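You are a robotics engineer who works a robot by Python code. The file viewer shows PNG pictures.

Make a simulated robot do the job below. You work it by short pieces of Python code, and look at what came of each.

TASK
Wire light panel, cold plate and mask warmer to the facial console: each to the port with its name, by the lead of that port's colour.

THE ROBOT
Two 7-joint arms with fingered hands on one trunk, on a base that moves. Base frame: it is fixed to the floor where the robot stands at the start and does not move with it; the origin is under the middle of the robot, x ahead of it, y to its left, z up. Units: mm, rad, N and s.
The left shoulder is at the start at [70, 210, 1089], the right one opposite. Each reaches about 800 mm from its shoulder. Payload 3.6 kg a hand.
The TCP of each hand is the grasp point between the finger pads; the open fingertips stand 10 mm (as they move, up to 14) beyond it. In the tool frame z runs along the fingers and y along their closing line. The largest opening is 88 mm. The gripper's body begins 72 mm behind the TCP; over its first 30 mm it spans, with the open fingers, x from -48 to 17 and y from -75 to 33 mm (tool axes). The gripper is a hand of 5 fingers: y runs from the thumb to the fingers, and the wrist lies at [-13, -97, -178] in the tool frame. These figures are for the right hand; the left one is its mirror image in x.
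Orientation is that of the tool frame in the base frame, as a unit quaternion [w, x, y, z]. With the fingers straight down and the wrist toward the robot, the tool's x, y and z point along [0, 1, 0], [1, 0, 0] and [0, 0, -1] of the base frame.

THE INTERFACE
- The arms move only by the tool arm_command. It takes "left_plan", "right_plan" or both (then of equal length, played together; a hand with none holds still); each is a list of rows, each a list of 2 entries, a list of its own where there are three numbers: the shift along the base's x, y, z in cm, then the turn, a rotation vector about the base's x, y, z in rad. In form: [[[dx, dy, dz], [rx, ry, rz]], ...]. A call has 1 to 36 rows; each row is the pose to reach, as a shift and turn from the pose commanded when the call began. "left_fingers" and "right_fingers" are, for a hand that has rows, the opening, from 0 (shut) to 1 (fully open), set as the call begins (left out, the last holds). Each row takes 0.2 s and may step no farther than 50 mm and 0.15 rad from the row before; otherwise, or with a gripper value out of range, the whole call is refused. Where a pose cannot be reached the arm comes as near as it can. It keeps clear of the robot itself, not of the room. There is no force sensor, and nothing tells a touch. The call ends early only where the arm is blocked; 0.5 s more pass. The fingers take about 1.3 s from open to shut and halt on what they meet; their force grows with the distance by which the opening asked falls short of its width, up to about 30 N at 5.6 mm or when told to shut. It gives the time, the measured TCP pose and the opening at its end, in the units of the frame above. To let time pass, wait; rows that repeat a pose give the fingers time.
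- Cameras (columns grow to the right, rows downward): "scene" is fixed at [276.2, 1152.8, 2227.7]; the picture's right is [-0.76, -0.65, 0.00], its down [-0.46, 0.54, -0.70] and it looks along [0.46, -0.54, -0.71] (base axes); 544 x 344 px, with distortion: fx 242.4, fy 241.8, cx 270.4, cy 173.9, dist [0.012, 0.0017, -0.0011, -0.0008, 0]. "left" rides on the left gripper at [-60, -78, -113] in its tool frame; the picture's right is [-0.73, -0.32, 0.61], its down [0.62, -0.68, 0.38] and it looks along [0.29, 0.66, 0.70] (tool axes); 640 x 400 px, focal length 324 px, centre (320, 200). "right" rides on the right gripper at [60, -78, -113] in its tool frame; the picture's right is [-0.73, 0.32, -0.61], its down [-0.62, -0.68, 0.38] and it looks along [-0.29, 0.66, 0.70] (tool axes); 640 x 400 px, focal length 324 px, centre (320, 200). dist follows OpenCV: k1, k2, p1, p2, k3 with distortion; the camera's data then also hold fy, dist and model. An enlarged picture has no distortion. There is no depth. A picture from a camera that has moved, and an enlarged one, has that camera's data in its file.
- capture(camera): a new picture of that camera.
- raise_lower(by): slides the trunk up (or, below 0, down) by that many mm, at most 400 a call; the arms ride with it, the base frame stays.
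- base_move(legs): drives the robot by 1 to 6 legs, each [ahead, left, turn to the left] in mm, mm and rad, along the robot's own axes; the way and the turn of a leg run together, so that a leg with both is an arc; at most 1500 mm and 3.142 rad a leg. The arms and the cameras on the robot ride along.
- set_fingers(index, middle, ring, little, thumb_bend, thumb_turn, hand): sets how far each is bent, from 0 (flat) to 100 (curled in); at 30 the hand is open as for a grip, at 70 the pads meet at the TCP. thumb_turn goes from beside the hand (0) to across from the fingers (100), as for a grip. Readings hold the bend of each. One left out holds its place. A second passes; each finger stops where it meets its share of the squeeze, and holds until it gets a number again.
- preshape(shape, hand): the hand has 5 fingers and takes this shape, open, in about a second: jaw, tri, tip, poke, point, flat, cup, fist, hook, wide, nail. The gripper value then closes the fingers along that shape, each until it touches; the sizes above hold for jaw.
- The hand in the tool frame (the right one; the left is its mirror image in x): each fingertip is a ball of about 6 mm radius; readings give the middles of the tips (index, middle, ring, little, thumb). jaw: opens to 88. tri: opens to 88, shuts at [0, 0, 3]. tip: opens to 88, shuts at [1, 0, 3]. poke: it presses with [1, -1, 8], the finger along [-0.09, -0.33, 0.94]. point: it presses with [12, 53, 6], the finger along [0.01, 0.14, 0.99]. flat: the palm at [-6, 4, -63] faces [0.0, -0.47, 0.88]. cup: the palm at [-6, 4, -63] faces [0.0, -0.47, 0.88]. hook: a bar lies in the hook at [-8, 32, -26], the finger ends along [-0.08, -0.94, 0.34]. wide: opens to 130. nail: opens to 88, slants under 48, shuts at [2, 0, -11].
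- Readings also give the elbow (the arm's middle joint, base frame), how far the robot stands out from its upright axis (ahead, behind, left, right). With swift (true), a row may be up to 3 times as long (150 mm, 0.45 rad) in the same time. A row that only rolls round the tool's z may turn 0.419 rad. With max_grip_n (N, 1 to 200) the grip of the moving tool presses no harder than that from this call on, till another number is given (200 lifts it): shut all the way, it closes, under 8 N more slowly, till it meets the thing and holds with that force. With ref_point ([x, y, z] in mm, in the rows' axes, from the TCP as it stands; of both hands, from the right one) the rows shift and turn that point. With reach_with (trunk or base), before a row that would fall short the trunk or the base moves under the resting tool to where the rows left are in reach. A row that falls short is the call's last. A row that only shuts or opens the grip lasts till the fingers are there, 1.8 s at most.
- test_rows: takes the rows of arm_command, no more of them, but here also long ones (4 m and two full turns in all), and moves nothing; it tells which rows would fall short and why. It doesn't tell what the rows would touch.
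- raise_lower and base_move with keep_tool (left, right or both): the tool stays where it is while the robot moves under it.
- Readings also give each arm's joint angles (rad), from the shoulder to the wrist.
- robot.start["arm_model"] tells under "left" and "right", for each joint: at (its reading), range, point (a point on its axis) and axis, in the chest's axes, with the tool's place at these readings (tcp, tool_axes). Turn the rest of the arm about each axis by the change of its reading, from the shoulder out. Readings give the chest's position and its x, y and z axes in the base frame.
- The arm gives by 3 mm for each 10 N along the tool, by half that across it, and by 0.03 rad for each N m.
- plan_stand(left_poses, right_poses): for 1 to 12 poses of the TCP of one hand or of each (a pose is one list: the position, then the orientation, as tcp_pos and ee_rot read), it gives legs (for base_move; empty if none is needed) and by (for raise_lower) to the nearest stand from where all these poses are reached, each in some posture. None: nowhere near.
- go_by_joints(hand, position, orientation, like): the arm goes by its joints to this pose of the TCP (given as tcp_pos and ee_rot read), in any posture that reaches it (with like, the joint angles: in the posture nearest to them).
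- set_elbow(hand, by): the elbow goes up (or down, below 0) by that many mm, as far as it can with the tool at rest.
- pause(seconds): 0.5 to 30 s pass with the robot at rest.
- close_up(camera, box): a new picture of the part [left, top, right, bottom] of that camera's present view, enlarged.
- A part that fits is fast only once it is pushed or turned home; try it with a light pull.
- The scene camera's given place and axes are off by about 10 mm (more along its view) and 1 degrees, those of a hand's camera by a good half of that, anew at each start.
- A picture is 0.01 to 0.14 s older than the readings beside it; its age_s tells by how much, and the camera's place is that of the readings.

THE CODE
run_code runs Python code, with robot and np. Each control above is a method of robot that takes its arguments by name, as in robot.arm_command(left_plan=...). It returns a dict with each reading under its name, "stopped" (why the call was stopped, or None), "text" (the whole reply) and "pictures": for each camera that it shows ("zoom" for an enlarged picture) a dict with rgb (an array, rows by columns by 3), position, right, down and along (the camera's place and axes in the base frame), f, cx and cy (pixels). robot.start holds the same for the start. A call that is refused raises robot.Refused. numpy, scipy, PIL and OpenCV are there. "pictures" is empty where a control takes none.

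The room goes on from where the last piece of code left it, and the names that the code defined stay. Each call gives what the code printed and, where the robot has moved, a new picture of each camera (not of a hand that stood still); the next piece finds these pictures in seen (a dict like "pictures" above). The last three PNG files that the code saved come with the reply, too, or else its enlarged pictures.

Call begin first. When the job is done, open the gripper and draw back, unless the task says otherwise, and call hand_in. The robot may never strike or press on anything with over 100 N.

Request:
begin()

```text
The code runs in /workdir/runs/start0.
time_s: 0.0
left_tcp_pos: [359.7, 464.4, 1167.9]
left_ee_rot: [0.0, 0.707, 0.707, 0.0]
left_width: 87.8
left_shape: jaw
left_bend: [30.0, 30.0, 30.0, 30.0, 30.0, 97.0]
left_fingertips: [[-5.3, 48.8, 1.4], [9.2, 50.6, 2.8], [22.9, 50.5, -0.1], [36.0, 47.7, -16.2], [0.0, -49.4, 0.6]]
left_joint angles: [0.714, 2.073, -0.208, 1.81, 2.039, -1.344, 0.113]
left_elbow: [-2.6, 484.0, 1215.2]
right_tcp_pos: [563.8, 71.7, 1085.7]
right_ee_rot: [-0.001, 0.708, 0.706, -0.001]
right_width: 87.6
right_shape: jaw
right_bend: [30.0, 30.0, 30.0, 30.0, 30.0, 97.0]
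right_fingertips: [[4.8, 48.9, 2.3], [-8.8, 49.4, 3.0], [-23.0, 49.4, 0.2], [-36.0, 48.1, -16.3], [-0.2, -49.7, 0.9]]
right_joint angles: [2.072, 0.086, -1.688, 1.321, -1.681, 1.41, -1.888]
right_elbow: [342.0, -206.7, 1233.8]
trunk travel left (down, up): [-625.0, 315.0]
robot x, y, heading: [-1.6, 0.2, -0.002]
stands out: [628.0, 267.0, 557.0, 272.0]
chest position: [1.5, 2.6, 1089.5]
chest axes: [[1.0, 0.0, -0.002], [0.0, 1.0, -0.0018], [0.002, 0.0018, 1.0]]
at 0 s; pictures: scene, right, left
```

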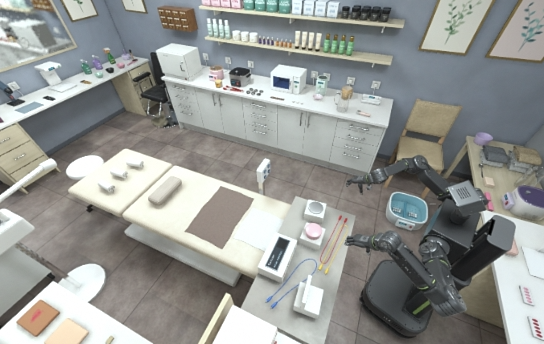

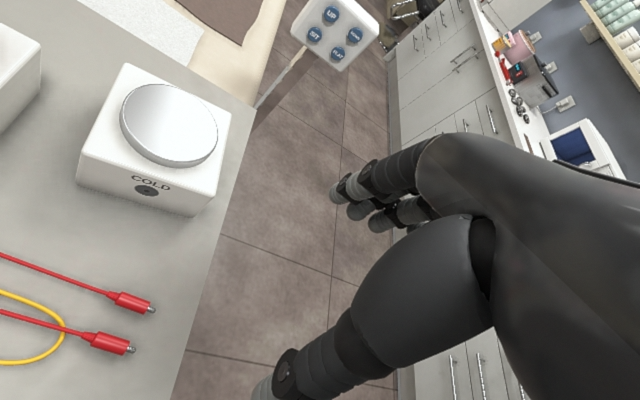

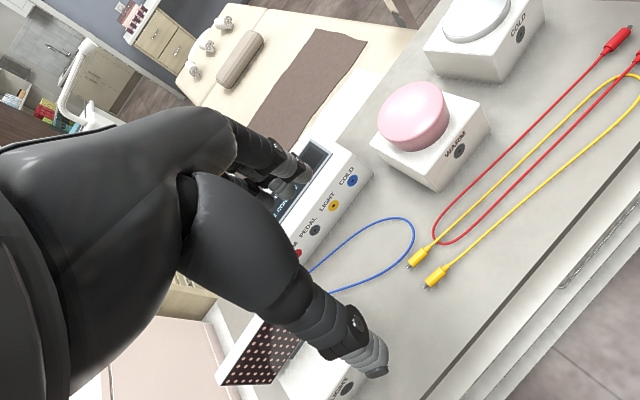

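```python
import numpy as np, json
print(robot.start.keys())
for k,v in robot.start['pictures'].items():
    print(k,{a:(b if a!='rgb' else b.shape) for a,b in v.items()})
print(json.dumps(robot.start['arm_model'],default=str))
r=robot.close_up(camera='scene',box=[240,185,370,344])
print(r['text'])
r=robot.close_up(camera='left',box=[240,100,480,300])
r=robot.close_up(camera='left',box=[400,0,640,200])
```

```text
dict_keys(['stopped', 'text', 'time_s', 'left_tcp_pos', 'left_ee_rot', 'left_width', 'left_shape', 'left_bend', 'left_fingertips', 'left_joint angles', 'left_elbow', 'right_tcp_pos', 'right_ee_rot', 'right_width', 'right_shape', 'right_bend', 'right_fingertips', 'right_joint angles', 'right_elbow', 'trunk travel left (down, up)', 'robot x, y, heading', 'stands out', 'chest position', 'chest axes', 'pictures', 'arm_model'])
scene {'position': array([ 276.2, 1152.8, 2227.7]), 'right': array([-0.7599, -0.65  ,  0.    ]), 'down': array([-0.461 ,  0.5389, -0.705 ]), 'along': array([ 0.4583, -0.5358, -0.7092]), 'f': 242.4, 'cx': 270.4, 'cy': 173.9, 'fy': 241.8, 'dist': array([ 0.012 ,  0.0017, -0.0011, -0.0008,  0.    ]), 'model': 'radial', 'age_s': 0.048, 'rgb': (344, 544, 3)}
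right {'position': array([ 486.4,  130.4, 1200.7]), 'right': array([ 0.3223, -0.7263,  0.6072]), 'down': array([-0.6827, -0.6227, -0.3825]), 'along': array([ 0.6558, -0.2912, -0.6965]), 'f': 324.1, 'cx': 320.0, 'cy': 200.0, 'age_s': 0.04, 'rgb': (400, 640, 3)}
left {'position': array([ 281.9,  405.7, 1279.4]), 'right': array([-0.3234, -0.7268, -0.6059]), 'down': array([-0.6816,  0.623 , -0.3838]), 'along': array([ 0.6564,  0.289 , -0.6969]), 'f': 324.1, 'cx': 320.0, 'cy': 200.0, 'age_s': 0.035, 'rgb': (400, 640, 3)}
{"left": {"at": [0.71384, 2.07432, -0.20804, 1.80991, 2.03872, -1.34321, 0.11362], "range": [[-1.15192, 2.96706], [-0.40143, 2.56563], [-2.56563, 2.56563], [0.03491, 2.51327], [-2.86234, 2.86234], [-1.41372, 1.41372], [-3.00197, 3.00197]], "point": [[67.8, 140.4, 0.5], [67.8, 208.3, 0.7], [38.6, 288.9, 34.3], [-4.4, 479.7, 127.5], [77.1, 494.8, 179.1], [256.9, 472.7, 259.2], [290.1, 472.8, 215.4]], "axis": [[0.0, -1.0, -0.0018], [0.7545, -0.0012, 0.6563], [0.3166, -0.8753, -0.3656], [0.4066, 0.4735, -0.7814], [-0.9076, 0.1114, -0.4048], [-0.09, -0.9934, -0.0715], [-0.6043, -0.0026, 0.7968]], "slides": [false, false, false, false, false, false, false], "tcp": [354.3, 460.7, 81.7], "tool_axes": [[-0.0003, 1.0, 0.003], [1.0, 0.0003, 0.0031], [0.0031, 0.003, -1.0]]}, "right": {"at": [2.07223, 0.08587, -1.68704, 1.32174, -1.68058, 1.41075, -1.88792], "range": [[-1.15192, 2.96706], [-0.40143, 2.56563], [-2.56563, 2.56563], [0.03491, 2.51327], [-2.86234, 2.86234], [-1.41372, 1.41372], [-3.00197, 3.00197]], "point": [[67.8, -144.3, 0.0], [67.8, -212.3, -0.1], [148.1, -220.2, 44.1], [339.3, -210.0, 145.6], [394.8, -132.2, 165.3], [462.5, 53.6, 177.5], [495.7, 53.7, 133.7]], "axis": [[0.0, -1.0, -0.0018], [0.4824, 0.0016, -0.8759], [0.8727, -0.0866, 0.4805], [-0.4705,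 0.1139, 0.875], [0.3416, 0.9378, 0.0616], [-0.7572, 0.3134, -0.5731], [0.6041, 0.0023, -0.7969]], "slides": [false, false, false, false, false, false, false], "tcp": [559.9, 66.7, 0.0], "tool_axes": [[-0.0001, 1.0, 0.0028], [1.0, 0.0001, 0.0029], [0.0029, 0.0028, -1.0]]}}
2.18 times; it has an f, cx and cy of its own
at 0 s; pictures: 002_zoom.png, 003_zoom.png, 004_zoom.png
```

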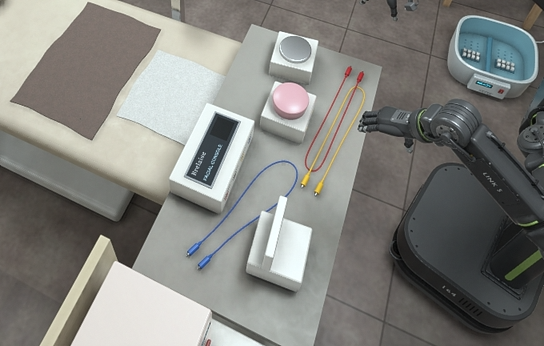

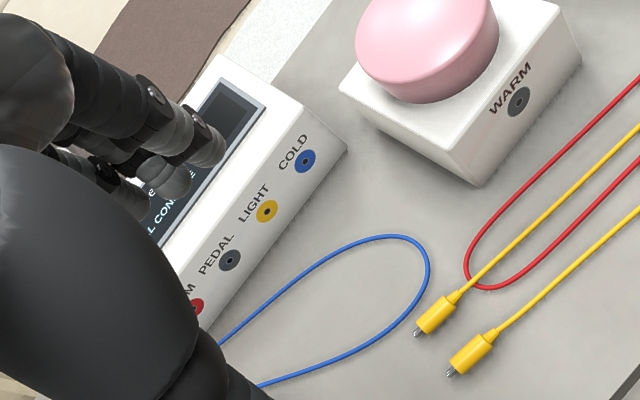

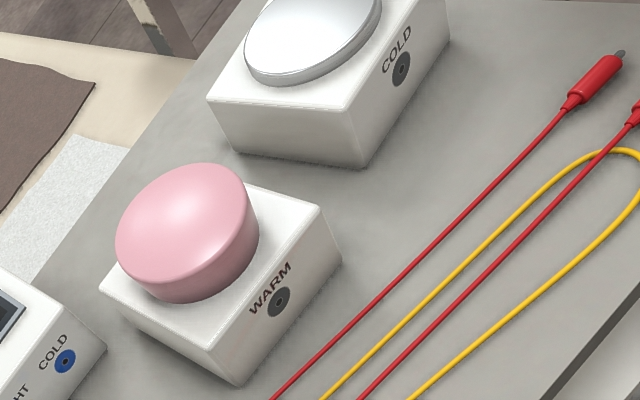

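```python
import cv2
from PIL import Image, ImageDraw
from scipy.spatial.transform import Rotation as Rot
np.set_printoptions(precision=3,suppress=True,linewidth=160)
def ray(p,u,v):
    fx=p['f']; fy=p.get('fy',fx)
    if 'dist' in p and p.get('dist') is not None and np.any(np.array(p['dist'])!=0):
        K=np.array([[fx,0,p['cx']],[0,fy,p['cy']],[0,0,1.]])
        x,y=cv2.undistortPoints(np.array([[[u,v]]],float),K,np.array(p['dist'],float))[0,0]
    else:
        x=(u-p['cx'])/fx; y=(v-p['cy'])/fy
    d=np.array(p['along'])+x*np.array(p['right'])+y*np.array(p['down'])
    return np.array(p['position'],float), d/np.linalg.norm(d)
def proj(p,X):
    d=np.array(X,float)-np.array(p['position'])
    z=d@np.array(p['along']); 
    return np.array([p['cx']+p['f']*(d@np.array(p['right']))/z, p['cy']+p.get('fy',p['f'])*(d@np.array(p['down']))/z]).T
def onz(p,u,v,z):
    o,d=ray(p,u,v); return o+d*(z-o[2])/d[2]
def tri(obs):
    A=np.zeros((3,3));b=np.zeros(3);rs=[]
    for p,u,v in obs:
        o,d=ray(p,u,v);M=np.eye(3)-np.outer(d,d);A+=M;b+=M@o;rs.append((o,M))
    X=np.linalg.solve(A,b)
    return X,[round(float(np.linalg.norm(M@(X-o))),1) for o,M in rs]
P0=robot.start['pictures']
L,Rr,S=P0['left'],P0['right'],P0['scene']
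print('cold sock',tri([(L,520.5,33),(Rr,146.5,190)]))
print('red tip1',tri([(L,633,26),(Rr,155,310)]))
print('red plug1',tri([(L,617,41),(Rr,132,303),(S,340.5,218.5)]))
def show(ims,name='a.png'):
    Image.fromarray(ims).save(name)
for k in P0: Image.fromarray(P0[k]['rgb']).save(f'start_{k}.png')
z=robot.close_up(camera='right',box=[0,130,240,380])['pictures']['zoom']
print({a:(b if a!='rgb' else b.shape) for a,b in z.items()})
```

```text
cold sock (array([662.505, 173.048, 859.904]), [6.0, 6.0])
red tip1 (array([575.717,  89.57 , 827.818]), [4.8, 4.8])
red plug1 (array([552.016, 119.835, 845.457]), [14.8, 14.5, 22.6])
{'position': array([ 486.4,  130.4, 1200.7]), 'right': array([ 0.322, -0.726,  0.607]), 'down': array([-0.683, -0.623, -0.383]), 'along': array([ 0.656, -0.291, -0.697]), 'f': 518.6, 'cx': 512.0, 'cy': 112.0, 'age_s': 0.04, 'rgb': (400, 640, 3)}
at 0 s; pictures: start_scene.png, start_right.png, start_left.png
```

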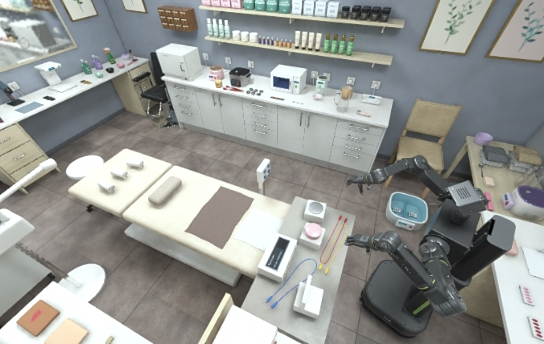

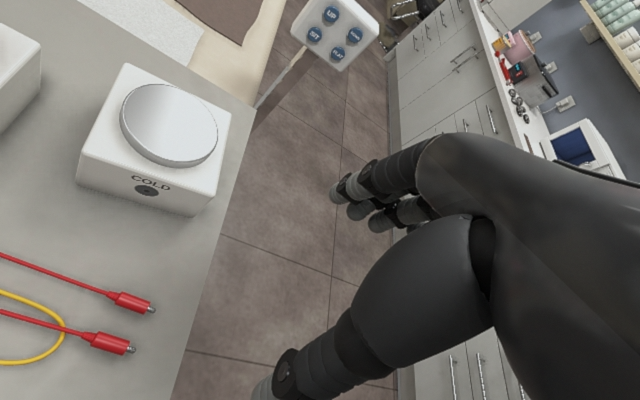

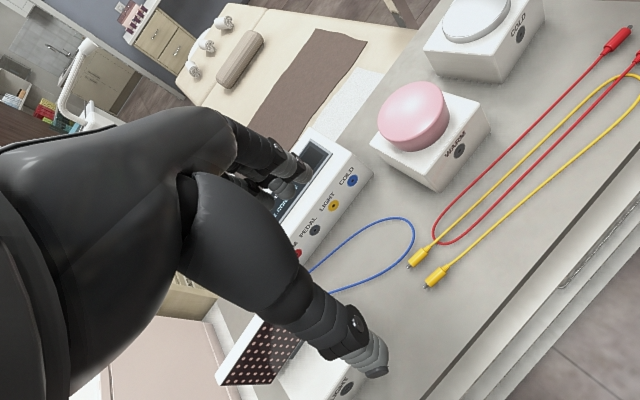

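```python
def rectify(p,z,xr=(300,1000),yr=(-50,1000),s=1.0,grid=50):
    # picture: up=+x, left=+y
    H=int((xr[1]-xr[0])*s);W=int((yr[1]-yr[0])*s)
    xs=xr[1]-np.arange(H)/s; ys=yr[1]-np.arange(W)/s
    X=np.stack([np.repeat(xs[:,None],W,1),np.repeat(ys[None],H,0),np.full((H,W),z)],-1).reshape(-1,3)
    d=X-np.array(p['position']); zz=d@p['along']
    u=p['cx']+p['f']*(d@p['right'])/zz; v=p['cy']+p.get('fy',p['f'])*(d@p['down'])/zz
    u[zz<1]=-10
    im=cv2.remap(p['rgb'],u.reshape(H,W).astype(np.float32),v.reshape(H,W).astype(np.float32),cv2.INTER_CUBIC)
    im=im.copy()
    if grid:
        ov=im.copy()
        for x in range(int(np.ceil(xr[0]/grid)*grid),int(xr[1]),grid):
            r=int((xr[1]-x)*s); cv2.line(ov,(0,r),(W,r),(0,160,0),1); cv2.putText(im,str(x),(2,r-2),0,0.4,(0,0,0),1);cv2.putText(ov,str(x),(2,r-2),0,0.4,(0,0,0),1)
        for y in range(int(np.ceil(yr[0]/grid)*grid),int(yr[1]),grid):
            c=int((yr[1]-y)*s); cv2.line(ov,(c,0),(c,H),(0,160,0),1); cv2.putText(im,str(y),(c+2,12),0,0.4,(0,0,0),1);cv2.putText(ov,str(y),(c+2,12),0,0.4,(0,0,0),1)
        im=cv2.addWeighted(im,0.7,ov,0.3,0)
    return im
zs=robot.close_up(camera='scene',box=[240,185,370,344])['pictures']['zoom']
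show(rectify(zs,820),'a.png'); show(rectify(L,820),'b.png'); show(rectify(Rr,820),'c.png')
```

```text
at 0 s; pictures: a.png, b.png, c.png
```

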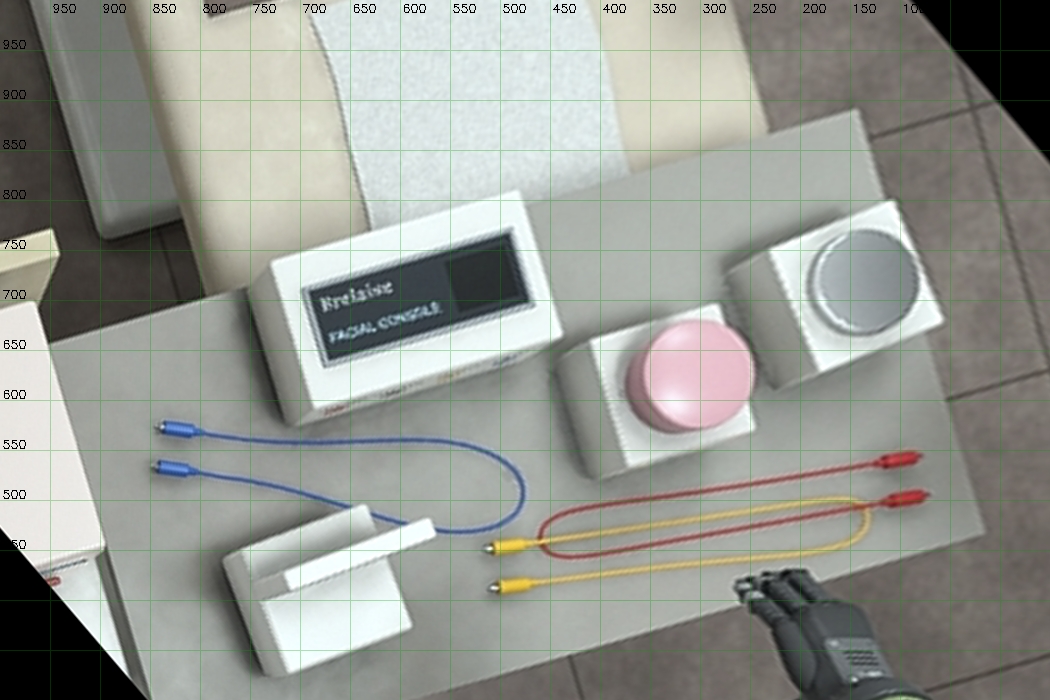

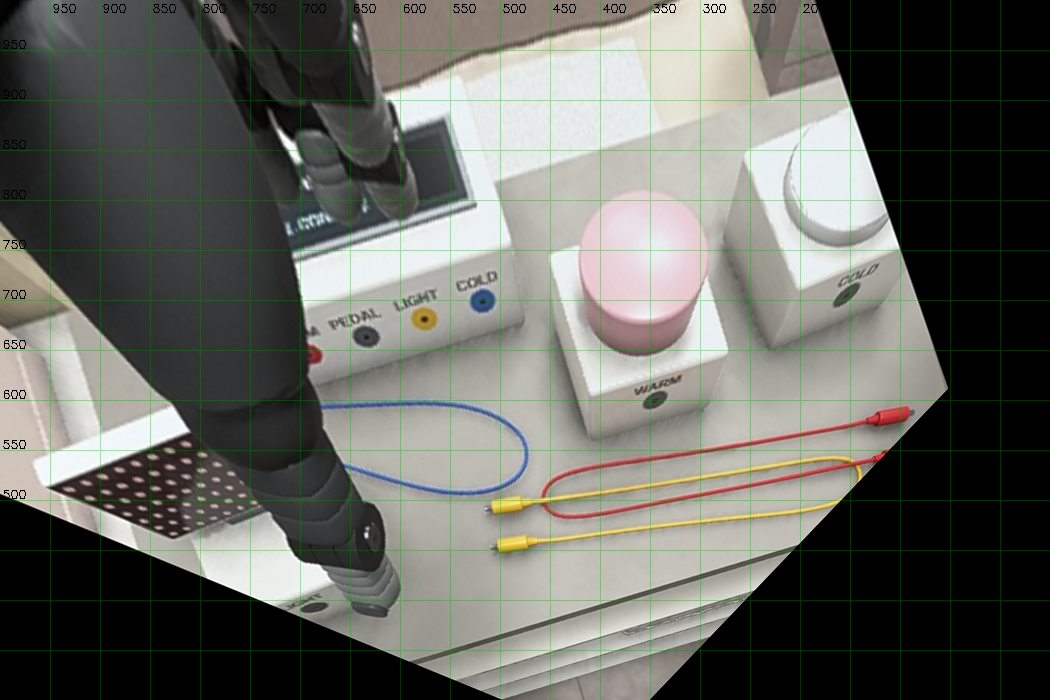

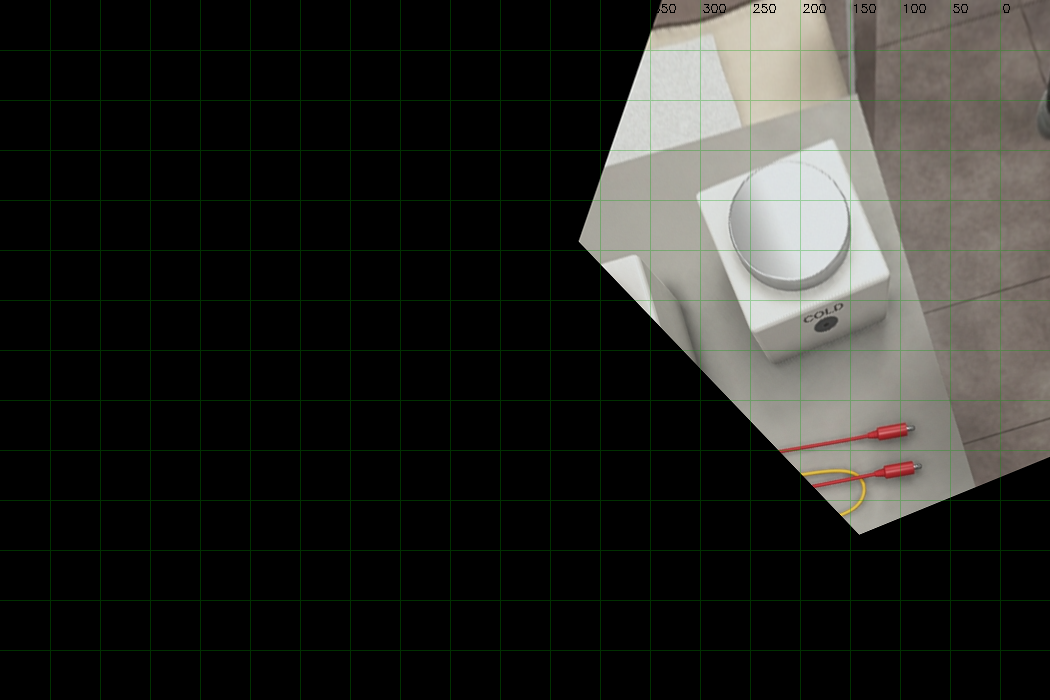

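```python
import time
zw=robot.close_up(camera='scene',box=[284,150,544,344])['pictures']['zoom']
show(zw['rgb'],'a.png')
show(rectify(S,800,xr=(-900,1000),yr=(-700,1500),s=0.45,grid=200),'b.png'); show(rectify(S,100,xr=(-900,1000),yr=(-700,1500),s=0.45,grid=200),'c.png')
```

```text
at 0 s; pictures: a.png, b.png, c.png
```

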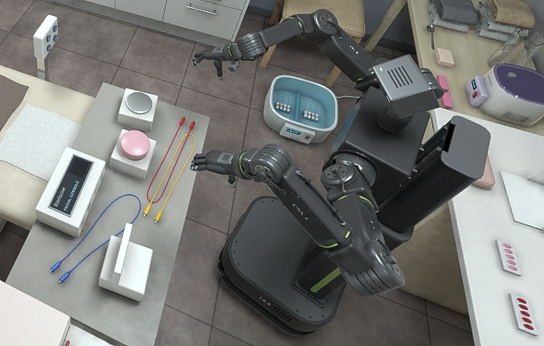

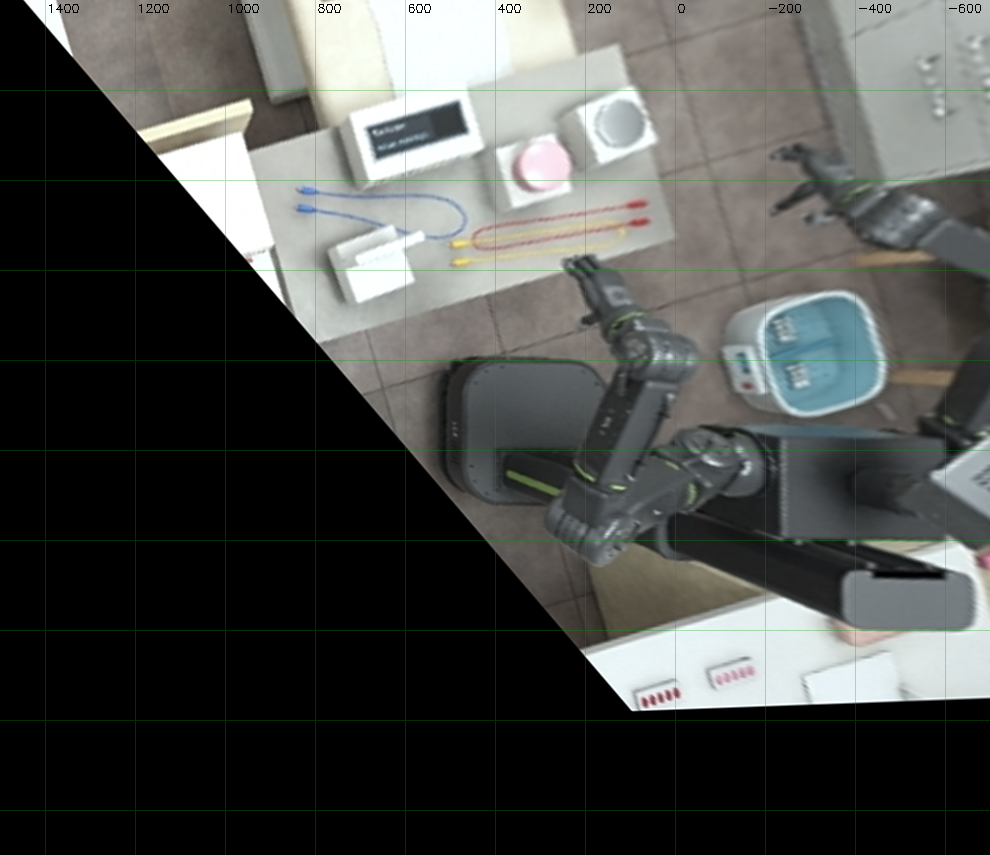

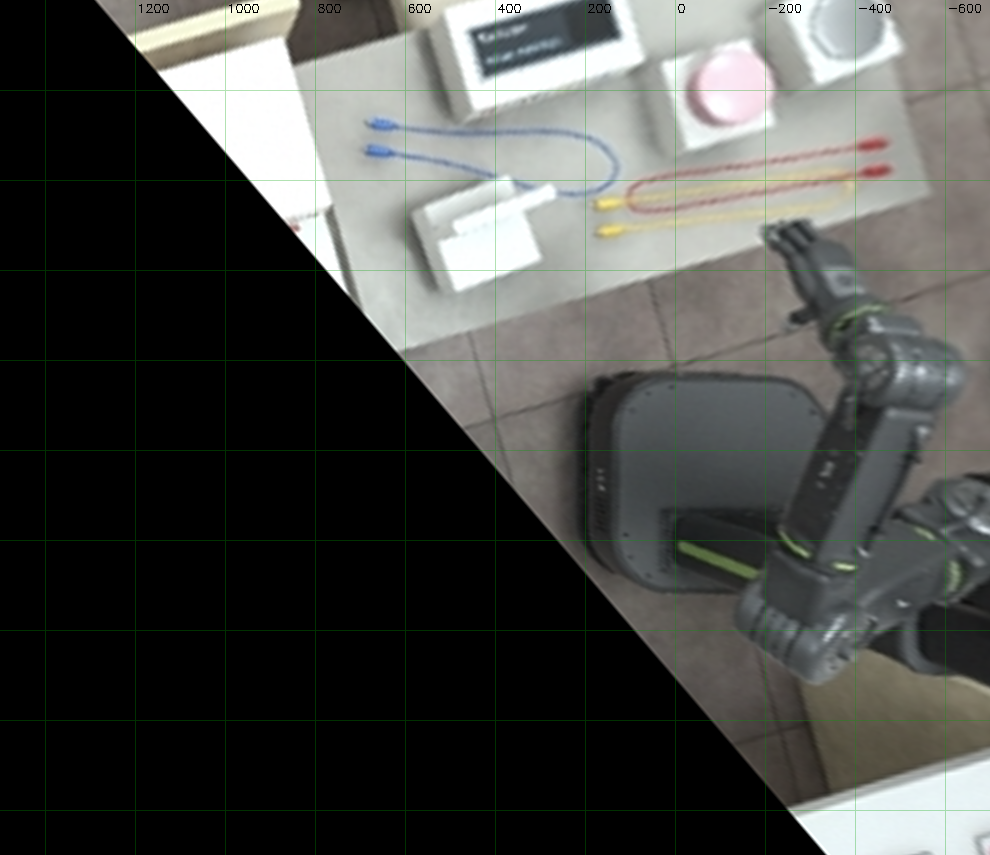

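```python
from scipy.optimize import least_squares
AM=robot.start['arm_model']
def q2R(q): return Rot.from_quat([q[1],q[2],q[3],q[0]]).as_matrix()
def R2q(R):
    x,y,z,w=Rot.from_matrix(R).as_quat(); return [float(w),float(x),float(y),float(z)]
def rv(v): return Rot.from_rotvec(np.array(v,float)).as_matrix()
def rotvec(R): return Rot.from_matrix(R).as_rotvec()
def _rod(a,t):
    K=np.array([[0,-a[2],a[1]],[a[2],0,-a[0]],[-a[1],a[0],0]]); return np.eye(3)+np.sin(t)*K+(1-np.cos(t))*K@K
_AX={h:[np.array(a)/np.linalg.norm(a) for a in AM[h]['axis']] for h in AM}
def fk(h,q):
    m=AM[h];R=np.eye(3);t=np.zeros(3);pts=[];axs=[]
    for i in range(7):
        a=_AX[h][i];p=np.array(m['point'][i])
        pts.append(R@p+t);axs.append(R@a)
        Ri=_rod(a,q[i]-m['at'][i]); t=t+R@(p-Ri@p); R=R@Ri
    return R@np.array(m['tcp'])+t, R@np.array(m['tool_axes']).T, np.array(pts), np.array(axs)
ST={k:v for k,v in robot.start.items() if k not in('pictures','arm_model')}
def upd(r):
    for k,v in r.items():
        if k not in('pictures','text'): ST[k]=v
    if r.get('stopped'): print('STOPPED:',r['stopped'])
    return r
def pose(h): return np.array(ST[h+'_tcp_pos'],float), q2R(ST[h+'_ee_rot'])
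def chest(): return np.array(ST['chest position'],float), np.array(ST['chest axes'],float).T
def ik(h,p,R,q0,ch=None,w=0.0,qref=None):
    cp,cR=ch if ch is not None else chest()
    pl=cR.T@(np.array(p)-cp);Rl=cR.T@R
    rg=np.array(AM[h]['range']);lo=rg[:,0]+0.02;hi=rg[:,1]-0.02
    q0=np.clip(np.array(q0,float),lo+1e-3,hi-1e-3); qr=q0 if qref is None else qref
    def f(q):
        a,b,_,_=fk(h,q); return np.r_[a-pl,200*rotvec(b@Rl.T),(w+0.05)*(q-qr)]
    def J(q):
        a,b,pts,axs=fk(h,q); return np.vstack([np.cross(axs,a-pts).T,200*axs.T,(w+0.05)*np.eye(7)])
    s=least_squares(f,q0,jac=J,bounds=(lo,hi),max_nfev=60)
    e=f(s.x); return s.x,np.linalg.norm(e[:6])
for h in('left','right'):
    a,b,pts,_=fk(h,ST[h+'_joint angles']);cp,cR=chest();print(cR@a+cp,pose(h)[0],(pts@cR.T+cp))
TH=np.radians(16);U=np.array([np.cos(TH),np.sin(TH),0]);V=np.array([-np.sin(TH),np.cos(TH),0]);Z=np.array([0,0,1.])
RC=np.stack([U,V,Z],1)
def W(u,v,z): return RC@np.array([u,v,z],float)
def C(X): return np.array(X)@RC
CAMP={'left':np.array([-60,-78,-113.]),'right':np.array([60,-78,-113.])}
def rows_to(h,wps,step=40,astep=0.12):
    p0,R0=pose(h);pc,Rc=p0,R0;rows=[]
    for p,R in wps:
        p=np.array(p,float); R=Rc if R is None else R
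        d=p-pc;w=rotvec(R@Rc.T);n=max(1,int(np.ceil(max(np.linalg.norm(d)/step,np.linalg.norm(w)/astep))))
        for i in range(1,n+1):
            pi=pc+d*i/n;Ri=rv(w*i/n)@Rc
            rows.append([((pi-p0)/10).tolist(),rotvec(Ri@R0.T).tolist()])
        pc,Rc=p,R
    return rows
print(robot.test_rows(left_plan=rows_to('left',[([150,600,1200],None)]))['text'])
```

```text
[ 356.014  463.23  1169.372] [ 359.7  464.4 1167.9] [[  69.301  143.001 1089.612]
 [  69.301  210.901 1089.689]
 [  40.233  291.62  1123.118]
 [  -2.431  482.717 1215.864]
 [  79.179  497.881 1267.272]
 [ 259.106  475.83  1347.1  ]
 [ 292.189  475.768 1303.212]]
[ 561.857   69.037 1088.07 ] [ 563.8   71.7 1085.7] [[  69.3   -141.7   1089.624]
 [  69.3   -209.7   1089.647]
 [ 149.697 -217.533 1133.681]
 [ 341.138 -207.181 1234.713]
 [ 396.777 -129.405 1254.116]
 [ 464.731   56.339 1265.751]
 [ 497.861   56.333 1221.897]]
left hand would fall short: row 7 (row 7: joint 2, 6 at its end (1 is at the shoulder); short by 33.0 mm and 0.0 rad; the last pose is in reach with the trunk moved by 50.0 mm; with reach_with the robot looks for a place from which the rows are in reach)
left fingertips at the last pose, as now bent (base frame): [[197.0, 594.0, 1199.0], [198.0, 608.0, 1198.0], [198.0, 622.0, 1201.0], [196.0, 635.0, 1217.0], [98.0, 599.0, 1200.0]]
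at 0 s; pictures: scene
```

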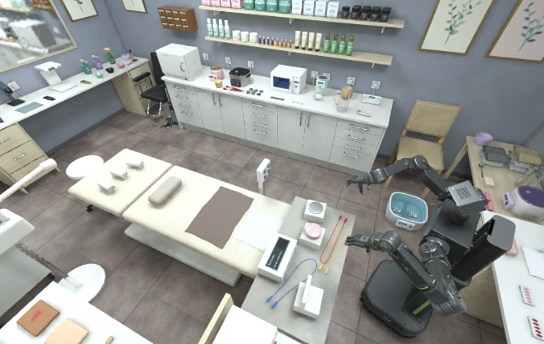

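```python
def move(h,wps,fingers=None,step=40,astep=0.12,hold=0,verbose=True,**kw):
    rows=rows_to(h,wps,step,astep); rows+= [rows[-1]]*hold
    assert len(rows)<=36,len(rows)
    a={h+'_plan':rows}
    if fingers is not None: a[h+'_fingers']=fingers
    r=upd(robot.arm_command(**a,**kw))
    p,R=pose(h);pt,Rt=wps[-1]
    if verbose: print(h,'at uvz',C(p).round(1),'err',(p-pt).round(1),'aerr',None if Rt is None else round(float(np.linalg.norm(rotvec(R@Rt.T))),3),'w',ST[h+'_width'],'q',np.round(ST[h+'_joint angles'],2))
    if 'short' in r['text']: print([l for l in r['text'].split('\n') if 'short' in l])
    return r
def test(h,wps,**kw):
    t=robot.test_rows(**{h+'_plan':rows_to(h,wps)},**kw)['text']; print(t.split('\n')[0]); return t
RD=np.array([[0,1,0],[1,0,0],[0,0,-1.]]).T
def Rz(a): return rv([0,0,np.radians(a)])
def Rx(a): return rv([np.radians(a),0,0])
def Ry(a): return rv([0,np.radians(a),0])
Rt=Rx(30)@Ry(30)@RD
pt=np.array([120,700,1080.])
print(ik('left',pt,Rt,ST['left_joint angles']))
test('left',[(pt,Rt)])
```

```text
(array([ 1.044,  2.402, -0.989,  1.704,  1.603, -1.328, -0.569]), np.float64(0.0002328643347463222))
every row is in reach
at 0 s; pictures: scene
```

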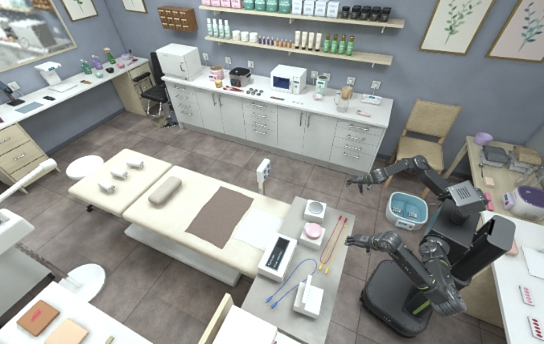

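```python
r=move('left',[([200,600,1170],Rx(15)@Ry(10)@RD),([120,700,1120],Rt)])
print(r['text'])
```

```text
left at uvz [ 306.6  640.9 1119.6] err [-1.9  0.6 -0.4] aerr 0.003 w 87.8 q [ 0.85  2.5  -0.92  1.62  1.8  -1.26 -0.65]
time_s: 2.7
left_tcp_pos: [118.1, 700.6, 1119.6]
left_ee_rot: [-0.353, 0.613, 0.707, 0.001]
left_width: 87.8
left_shape: jaw
left_bend: [30.0, 30.0, 30.0, 30.0, 30.0, 97.0]
left_fingertips: [[-5.3, 48.8, 1.4], [9.2, 50.6, 2.8], [22.9, 50.5, -0.1], [36.0, 47.7, -16.2], [0.0, -49.4, 0.6]]
left_joint angles: [0.848, 2.498, -0.922, 1.623, 1.798, -1.26, -0.653]
left_elbow: [-89.1, 412.4, 1252.7]
right_tcp_pos: [563.5, 71.3, 1086.0]
right_ee_rot: [0.0, 0.708, 0.706, -0.001]
right_width: 87.6
right_shape: jaw
right_bend: [30.0, 30.0, 30.0, 30.0, 30.0, 97.0]
right_fingertips: [[4.8, 48.9, 2.3], [-8.8, 49.4, 3.0], [-23.0, 49.4, 0.2], [-36.0, 48.1, -16.3], [-0.2, -49.7, 0.9]]
right_joint angles: [2.072, 0.086, -1.686, 1.319, -1.679, 1.412, -1.89]
right_elbow: [342.0, -206.7, 1233.8]
left joints allow a turn about the tool's z of: [0.873, -1.396]
trunk travel left (down, up): [-625.0, 315.0]
robot x, y, heading: [-1.6, 0.2, -0.002]
stands out: [628.0, 267.0, 744.0, 272.0]
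chest position: [1.9, 1.3, 1088.4]
chest axes: [[1.0, 0.0, -0.0014], [0.0, 1.0, -0.0018], [0.0014, 0.0018, 1.0]]
at 3 s; pictures: scene, left
```

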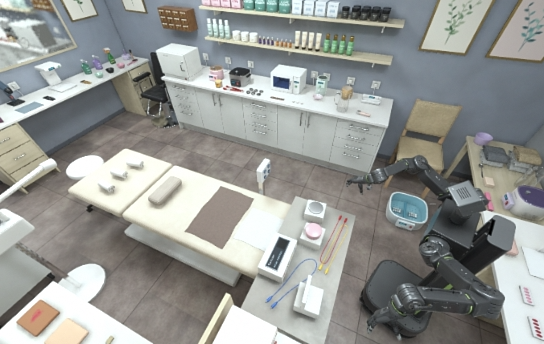

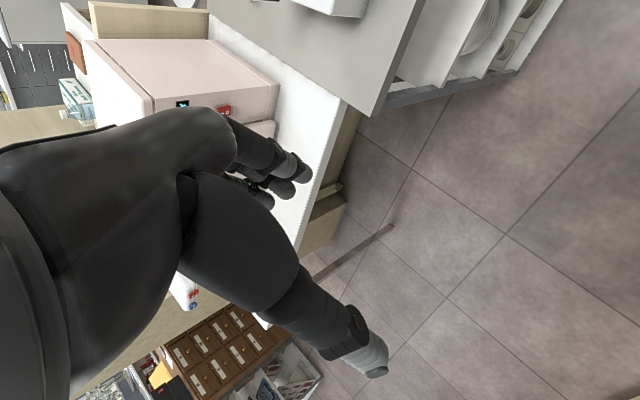

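```python
pl=seen['left']
print(C(onz(pl,378,116,820)),C(onz(pl,393,226,0)),C(onz(pl,347,100,800)),C(onz(pl,300,245,800)),C(onz(pl,630,397,0)))
show(rectify(pl,0,xr=(-900,1000),yr=(-300,1900),s=0.45,grid=200),'b.png')
```

```text
[462.458 702.72  820.   ] [ 582.583 1485.031    0.   ] [532.826 717.582 800.   ] [ 524.652 1055.631  800.   ] [-394.75  1408.285    0.   ]
at 3 s; pictures: b.png
```

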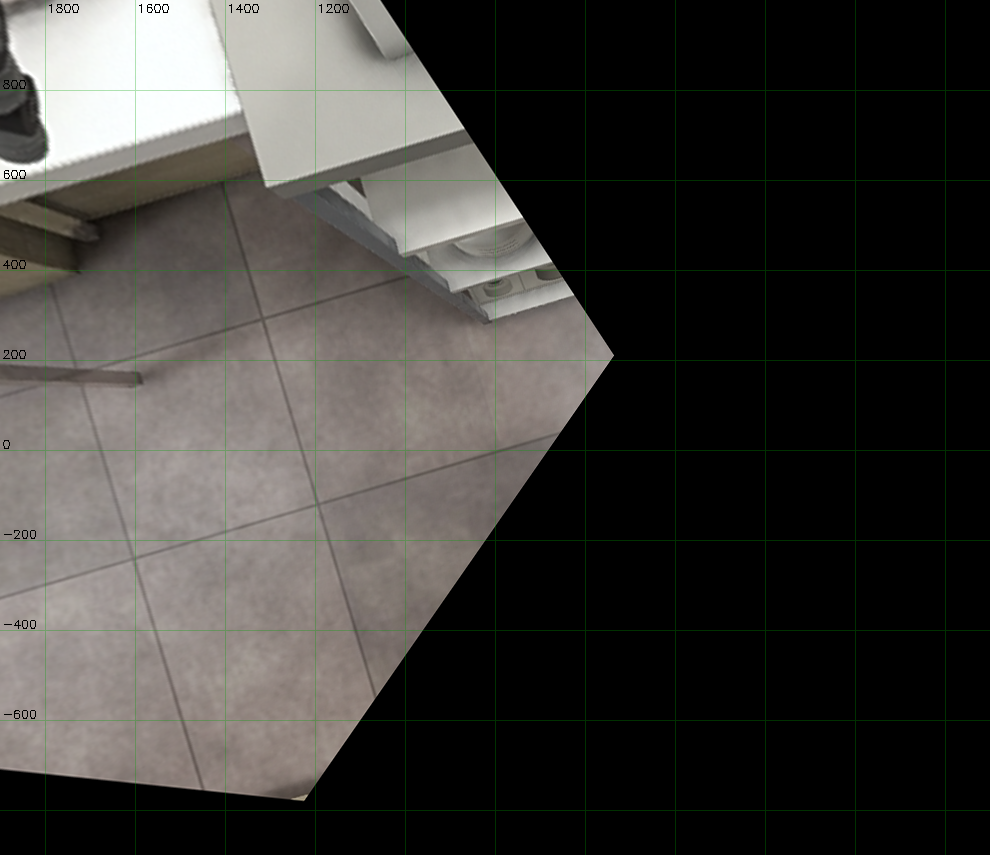

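```python
upd(robot.raise_lower(by=150))
r=upd(robot.base_move(legs=[[20,60,0],[0,0,float(TH)],[15,250,0]]))
print(r['text'])
print(C([*ST['robot x, y, heading'][:2],0]))
```

```text
time_s: 8.9
left_tcp_pos: [-108.0, 1013.5, 1268.8]
left_ee_rot: [-0.35, 0.51, 0.784, -0.049]
left_width: 87.8
left_shape: jaw
left_bend: [30.0, 30.0, 30.0, 30.0, 30.0, 97.0]
left_fingertips: [[-5.3, 48.8, 1.4], [9.2, 50.6, 2.8], [22.9, 50.5, -0.1], [36.0, 47.7, -16.2], [0.0, -49.4, 0.6]]
left_joint angles: [0.833, 2.505, -0.922, 1.618, 1.81, -1.251, -0.658]
left_elbow: [-229.0, 677.0, 1405.4]
right_tcp_pos: [490.4, 527.3, 1235.8]
right_ee_rot: [0.0, 0.604, 0.797, -0.002]
right_width: 87.6
right_shape: jaw
right_bend: [30.0, 30.0, 30.0, 30.0, 30.0, 97.0]
right_fingertips: [[4.8, 48.9, 2.3], [-8.8, 49.4, 3.0], [-23.0, 49.4, 0.2], [-36.0, 48.1, -16.3], [-0.2, -49.7, 0.9]]
right_joint angles: [2.075, 0.082, -1.688, 1.312, -1.674, 1.412, -1.895]
right_elbow: [350.7, 200.6, 1385.1]
trunk travel left (down, up): [-773.0, 167.0]
robot x, y, heading: [-33.0, 303.2, 0.276]
stands out: [628.0, 267.0, 747.0, 270.0]
chest position: [-32.9, 309.1, 1238.0]
chest axes: [[0.9627, 0.2705, -0.0015], [-0.2705, 0.9627, -0.0033], [0.0006, 0.0036, 1.0]]
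[ 51.852 300.551   0.   ]
at 9 s; pictures: scene, right, left
```

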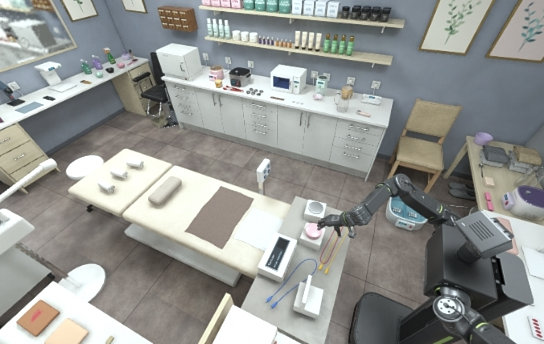

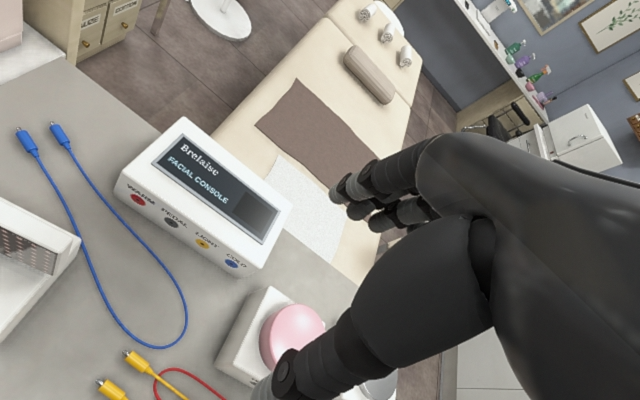

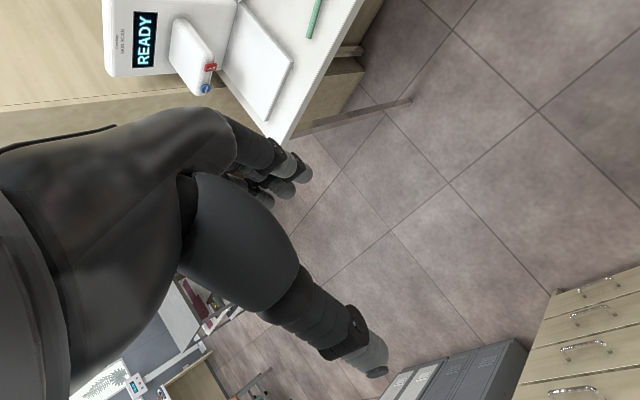

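```python
pr=seen['right']
X,e=tri([(pr,79,239),(zs,283,197)]);print('panel top right',C(X),e)
for n,a,b in [('COLD',(232,264),(352,181)),('LIGHT',(202,244),(334,206)),('PEDAL',(171,222),(314,230)),('WARM',(138,199),(296,254)),('y1',(124,351),(408,267)),('y2',(97,381),(425,288))]:
    X,e=tri([(pr,*a),(L,*b)]);print(n,C(X),e)
for sh in ['nail','tri','tip']:
    r=upd(robot.preshape(shape=sh,hand='right'));print(sh,r['right_fingertips'],r['right_bend'],r['right_width'])
    r=move('right',[pose('right')],fingers=0.16,hold=4,verbose=False);print(sh,r['right_fingertips'],r['right_bend'],r['right_width'])
    show(r['pictures']['right']['rgb'],sh+'.png')
```

```text
panel top right [622.836 487.442 999.052] [16.2, 16.2]
COLD [767.55  311.687 864.588] [5.6, 5.6]
LIGHT [769.575 366.872 858.677] [6.8, 6.8]
PEDAL [768.967 423.101 861.703] [7.5, 7.5]
WARM [770.257 478.887 858.936] [7.7, 7.7]
y1 [603.439 363.593 830.87 ] [7.7, 7.7]
y2 [564.241 369.179 832.158] [7.4, 7.4]
nail [[-0.4, 49.7, 2.0], [-8.3, -3.0, -38.5], [-21.3, -5.3, -42.8], [-30.3, -8.8, -46.7], [-0.2, -49.7, 0.9]] [31.0, 92.0, 93.0, 92.0, 33.0, 97.0] 83.2
nail [[1.8, 13.4, -10.9], [-7.2, -2.9, -40.0], [-21.0, -6.0, -47.0], [-31.6, -7.1, -51.9], [1.8, -13.5, -10.5]] [73.0, 93.0, 95.0, 96.0, 50.0, 100.0] 13.3
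Traceback (most recent call last):
  File "code10", line 9, in <module>
    show(r['pictures']['right']['rgb'],sh+'.png')
         ~~~~~~~~~~~~~^^^^^^^^^
KeyError: 'right'
at 13 s; pictures: scene, right
```

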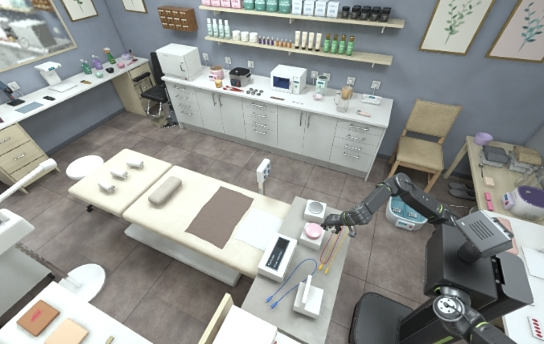

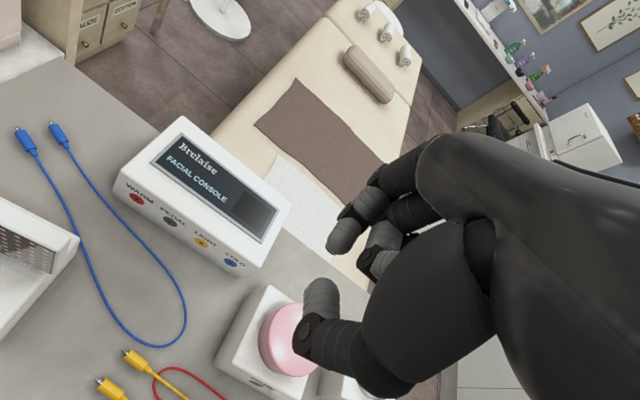

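```python
def cap(c): return upd(robot.capture(camera=c))['pictures'][c]
def zoom(c,box): return robot.close_up(camera=c,box=[int(b) for b in box])['pictures']['zoom']
for sh in ['tri','tip','jaw']:
    r=upd(robot.preshape(shape=sh,hand='right'));print(sh,r['right_fingertips'],r['right_bend'],r['right_width'])
    r=move('right',[pose('right')],fingers=0.16,hold=4,verbose=False);print(sh,r['right_fingertips'],r['right_bend'],r['right_width'])
    show(cap('right')['rgb'],sh+'.png')
```

```text
tri [[6.9, 48.7, 2.3], [-7.3, 46.1, 4.0], [-21.0, -6.0, -47.0], [-31.6, -7.1, -51.9], [0.0, -48.7, 2.1]] [30.0, 34.0, 95.0, 96.0, 36.0, 98.0] 80.0
tri [[7.7, 13.2, 4.1], [-8.5, 13.2, 3.1], [-21.0, -5.5, -46.2], [-31.6, -7.1, -51.9], [0.1, -12.9, 2.0]] [63.0, 64.0, 95.0, 96.0, 64.0, 100.0] 13.8
tip [[0.4, 48.7, 2.0], [-6.6, -3.6, -38.6], [-21.0, -5.5, -46.2], [-31.6, -7.1, -51.9], [-0.2, -49.9, 1.5]] [30.0, 92.0, 95.0, 96.0, 33.0, 97.0] 83.3
tip [[2.0, 13.7, 3.2], [-7.1, -3.2, -39.8], [-21.0, -5.5, -46.2], [-31.6, -7.1, -51.9], [0.1, -14.3, 2.2]] [63.0, 93.0, 95.0, 96.0, 63.0, 100.0] 14.1
jaw [[4.6, 48.9, 1.9], [-9.6, 46.3, 4.1], [-24.0, 42.7, 1.9], [-37.2, 39.7, -12.1], [-0.2, -48.6, 1.5]] [31.0, 34.0, 37.0, 40.0, 37.0, 99.0] 78.1
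jaw [[4.3, 12.8, 3.0], [-9.0, 12.6, 4.3], [-22.6, 13.9, 0.2], [-36.0, 16.3, -10.1], [0.0, -13.8, 3.2]] [64.0, 63.0, 63.0, 63.0, 64.0, 100.0] 13.6
at 23 s; pictures: scene, tri.png, tip.png, jaw.png
```

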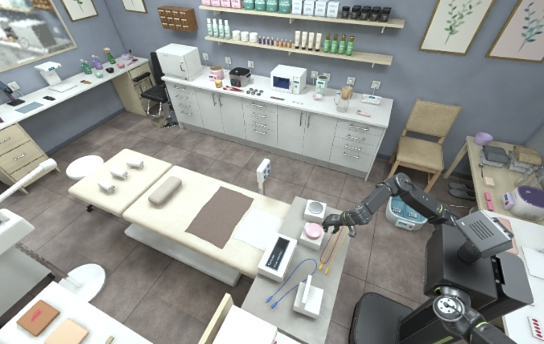

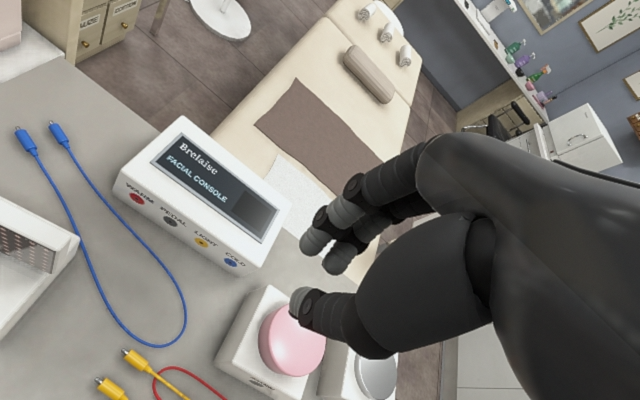

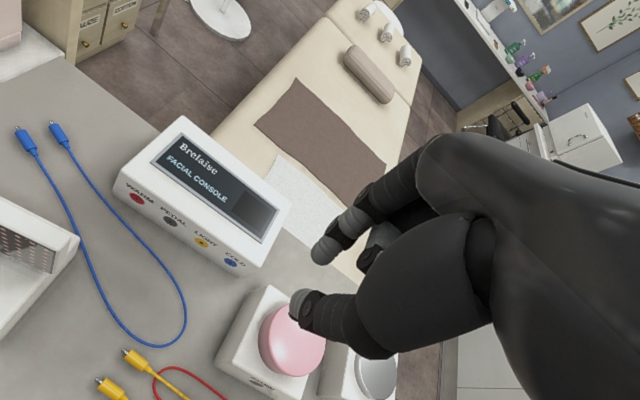

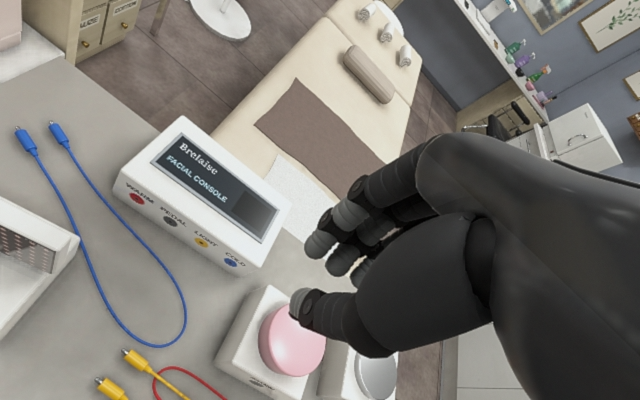

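```python
def ori(yaw=0,pitch=0,roll=0): return RC@Rz(yaw)@Ry(pitch)@Rx(roll)@RD
upd(robot.preshape(shape='tri',hand='right')); upd(robot.preshape(shape='tri',hand='left'))
VIEWS={'left':[],'right':[]}
def rec(h):
    p=cap(h); p['tcp'],p['R']=pose(h); p['hand']=h; VIEWS[h].append(p); return p
r=move('right',[(W(560,100,1120),ori(0,-10,0))],fingers=0.3)
r=move('left',[(W(350,760,1200),ori(0,0,15)),(W(430,600,1100),ori(0,-15,0))],fingers=0.3)
print(C(ST['left_elbow']),C(ST['right_elbow']))
a=rec('left');b=rec('right')
```

```text
right at uvz [ 559.1   98.9 1119.3] err [-0.5 -1.3 -0.7] aerr 0.005 w 25.1 q [ 2.15  1.03 -2.08  2.24 -2.16  1.12 -1.77]
left at uvz [ 382.1  698.5 1161.5] err [-73.2  81.5  61.5] aerr 0.23 w 26.5 q [ 1.1   2.2  -0.86  2.52  1.49 -0.93  0.53]
['left hand out of reach, approached as far as the arm can: row 11 (row 11: joint 4 at its end (1 is at the shoulder); short by 24.0 mm and 0.035 rad)']
[ -12.603  770.523 1331.6  ] [ 279.488 -157.956 1322.9  ]
at 30 s; pictures: scene, right, left
```

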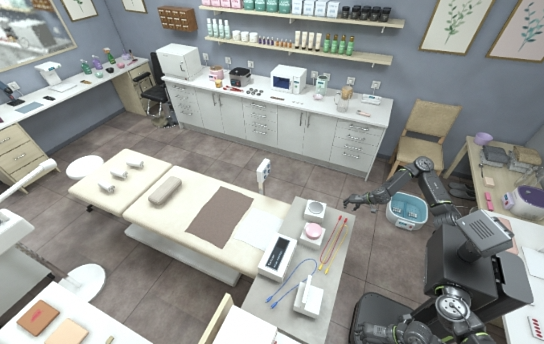

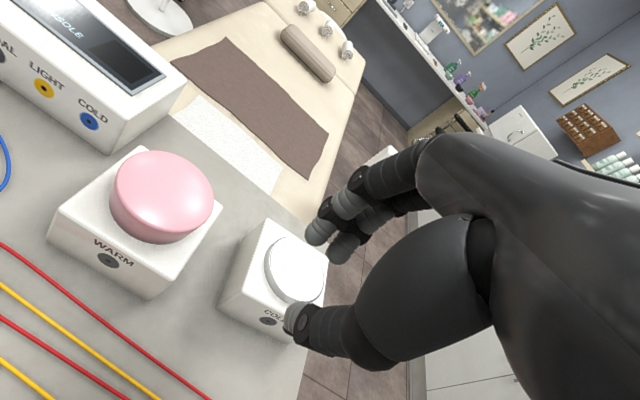

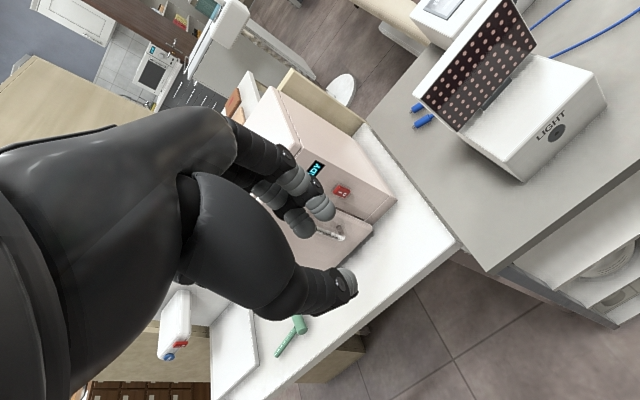

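```python
upd(robot.raise_lower(by=120))
def mosaic(ps,name,cols=2,s=0.75):
    ims=[cv2.resize(p['rgb'] if isinstance(p,dict) else p,None,fx=s,fy=s,interpolation=cv2.INTER_AREA) for p in ps]
    while len(ims)%cols: ims.append(np.zeros_like(ims[0]))
    show(np.vstack([np.hstack(ims[i:i+cols]) for i in range(0,len(ims),cols)]),name)
ps=[]
for p,R in [(W(520,640,1130),ori(0,-10,0)),(W(600,600,1130),ori(-10,0,0)),(W(660,660,1120),ori(0,10,20)),(W(560,520,1120),ori(-30,-20,0))]:
    q,e=ik('left',p,R,ST['left_joint angles']);print(q,e)
    if e<1:
        move('left',[(p,R)]);ps.append(rec('left'))
mosaic(ps,'a.png',s=1)
```

```text
[ 0.834  1.548 -1.075  2.24   0.716 -0.84   1.035] 3.57193419148288e-05
left at uvz [ 518.   641.3 1130.5] err [-2.2  0.7  0.5] aerr 0.005 w 26.5 q [ 0.84  1.57 -1.08  2.27  0.7  -0.84  1.05]
[ 1.063  1.171 -1.1    1.864  1.067 -1.054  0.552] 0.0002018107647431468
left at uvz [ 600.5  598.3 1130.4] err [ 0.9 -1.5  0.4] aerr 0.006 w 26.5 q [ 1.06  1.17 -1.09  1.88  1.06 -1.07  0.56]
[ 1.382  0.928 -1.45   1.475  0.945 -1.278  0.492] 0.0015995741554337055
left at uvz [ 659.7  659.5 1119.3] err [-0.1 -0.6 -0.7] aerr 0.006 w 26.5 q [ 1.29  0.92 -1.31  1.49  0.89 -1.33  0.46]
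[ 0.722  1.278 -0.967  2.136  0.825 -0.571  0.534] 0.002371477152563884
left at uvz [ 559.5  520.4 1121.3] err [-0.6  0.3  1.3] aerr 0.009 w 26.5 q [ 0.94  1.3  -1.2   2.14  0.77 -0.54  0.63]
at 39 s; pictures: scene, right, left, a.png
```

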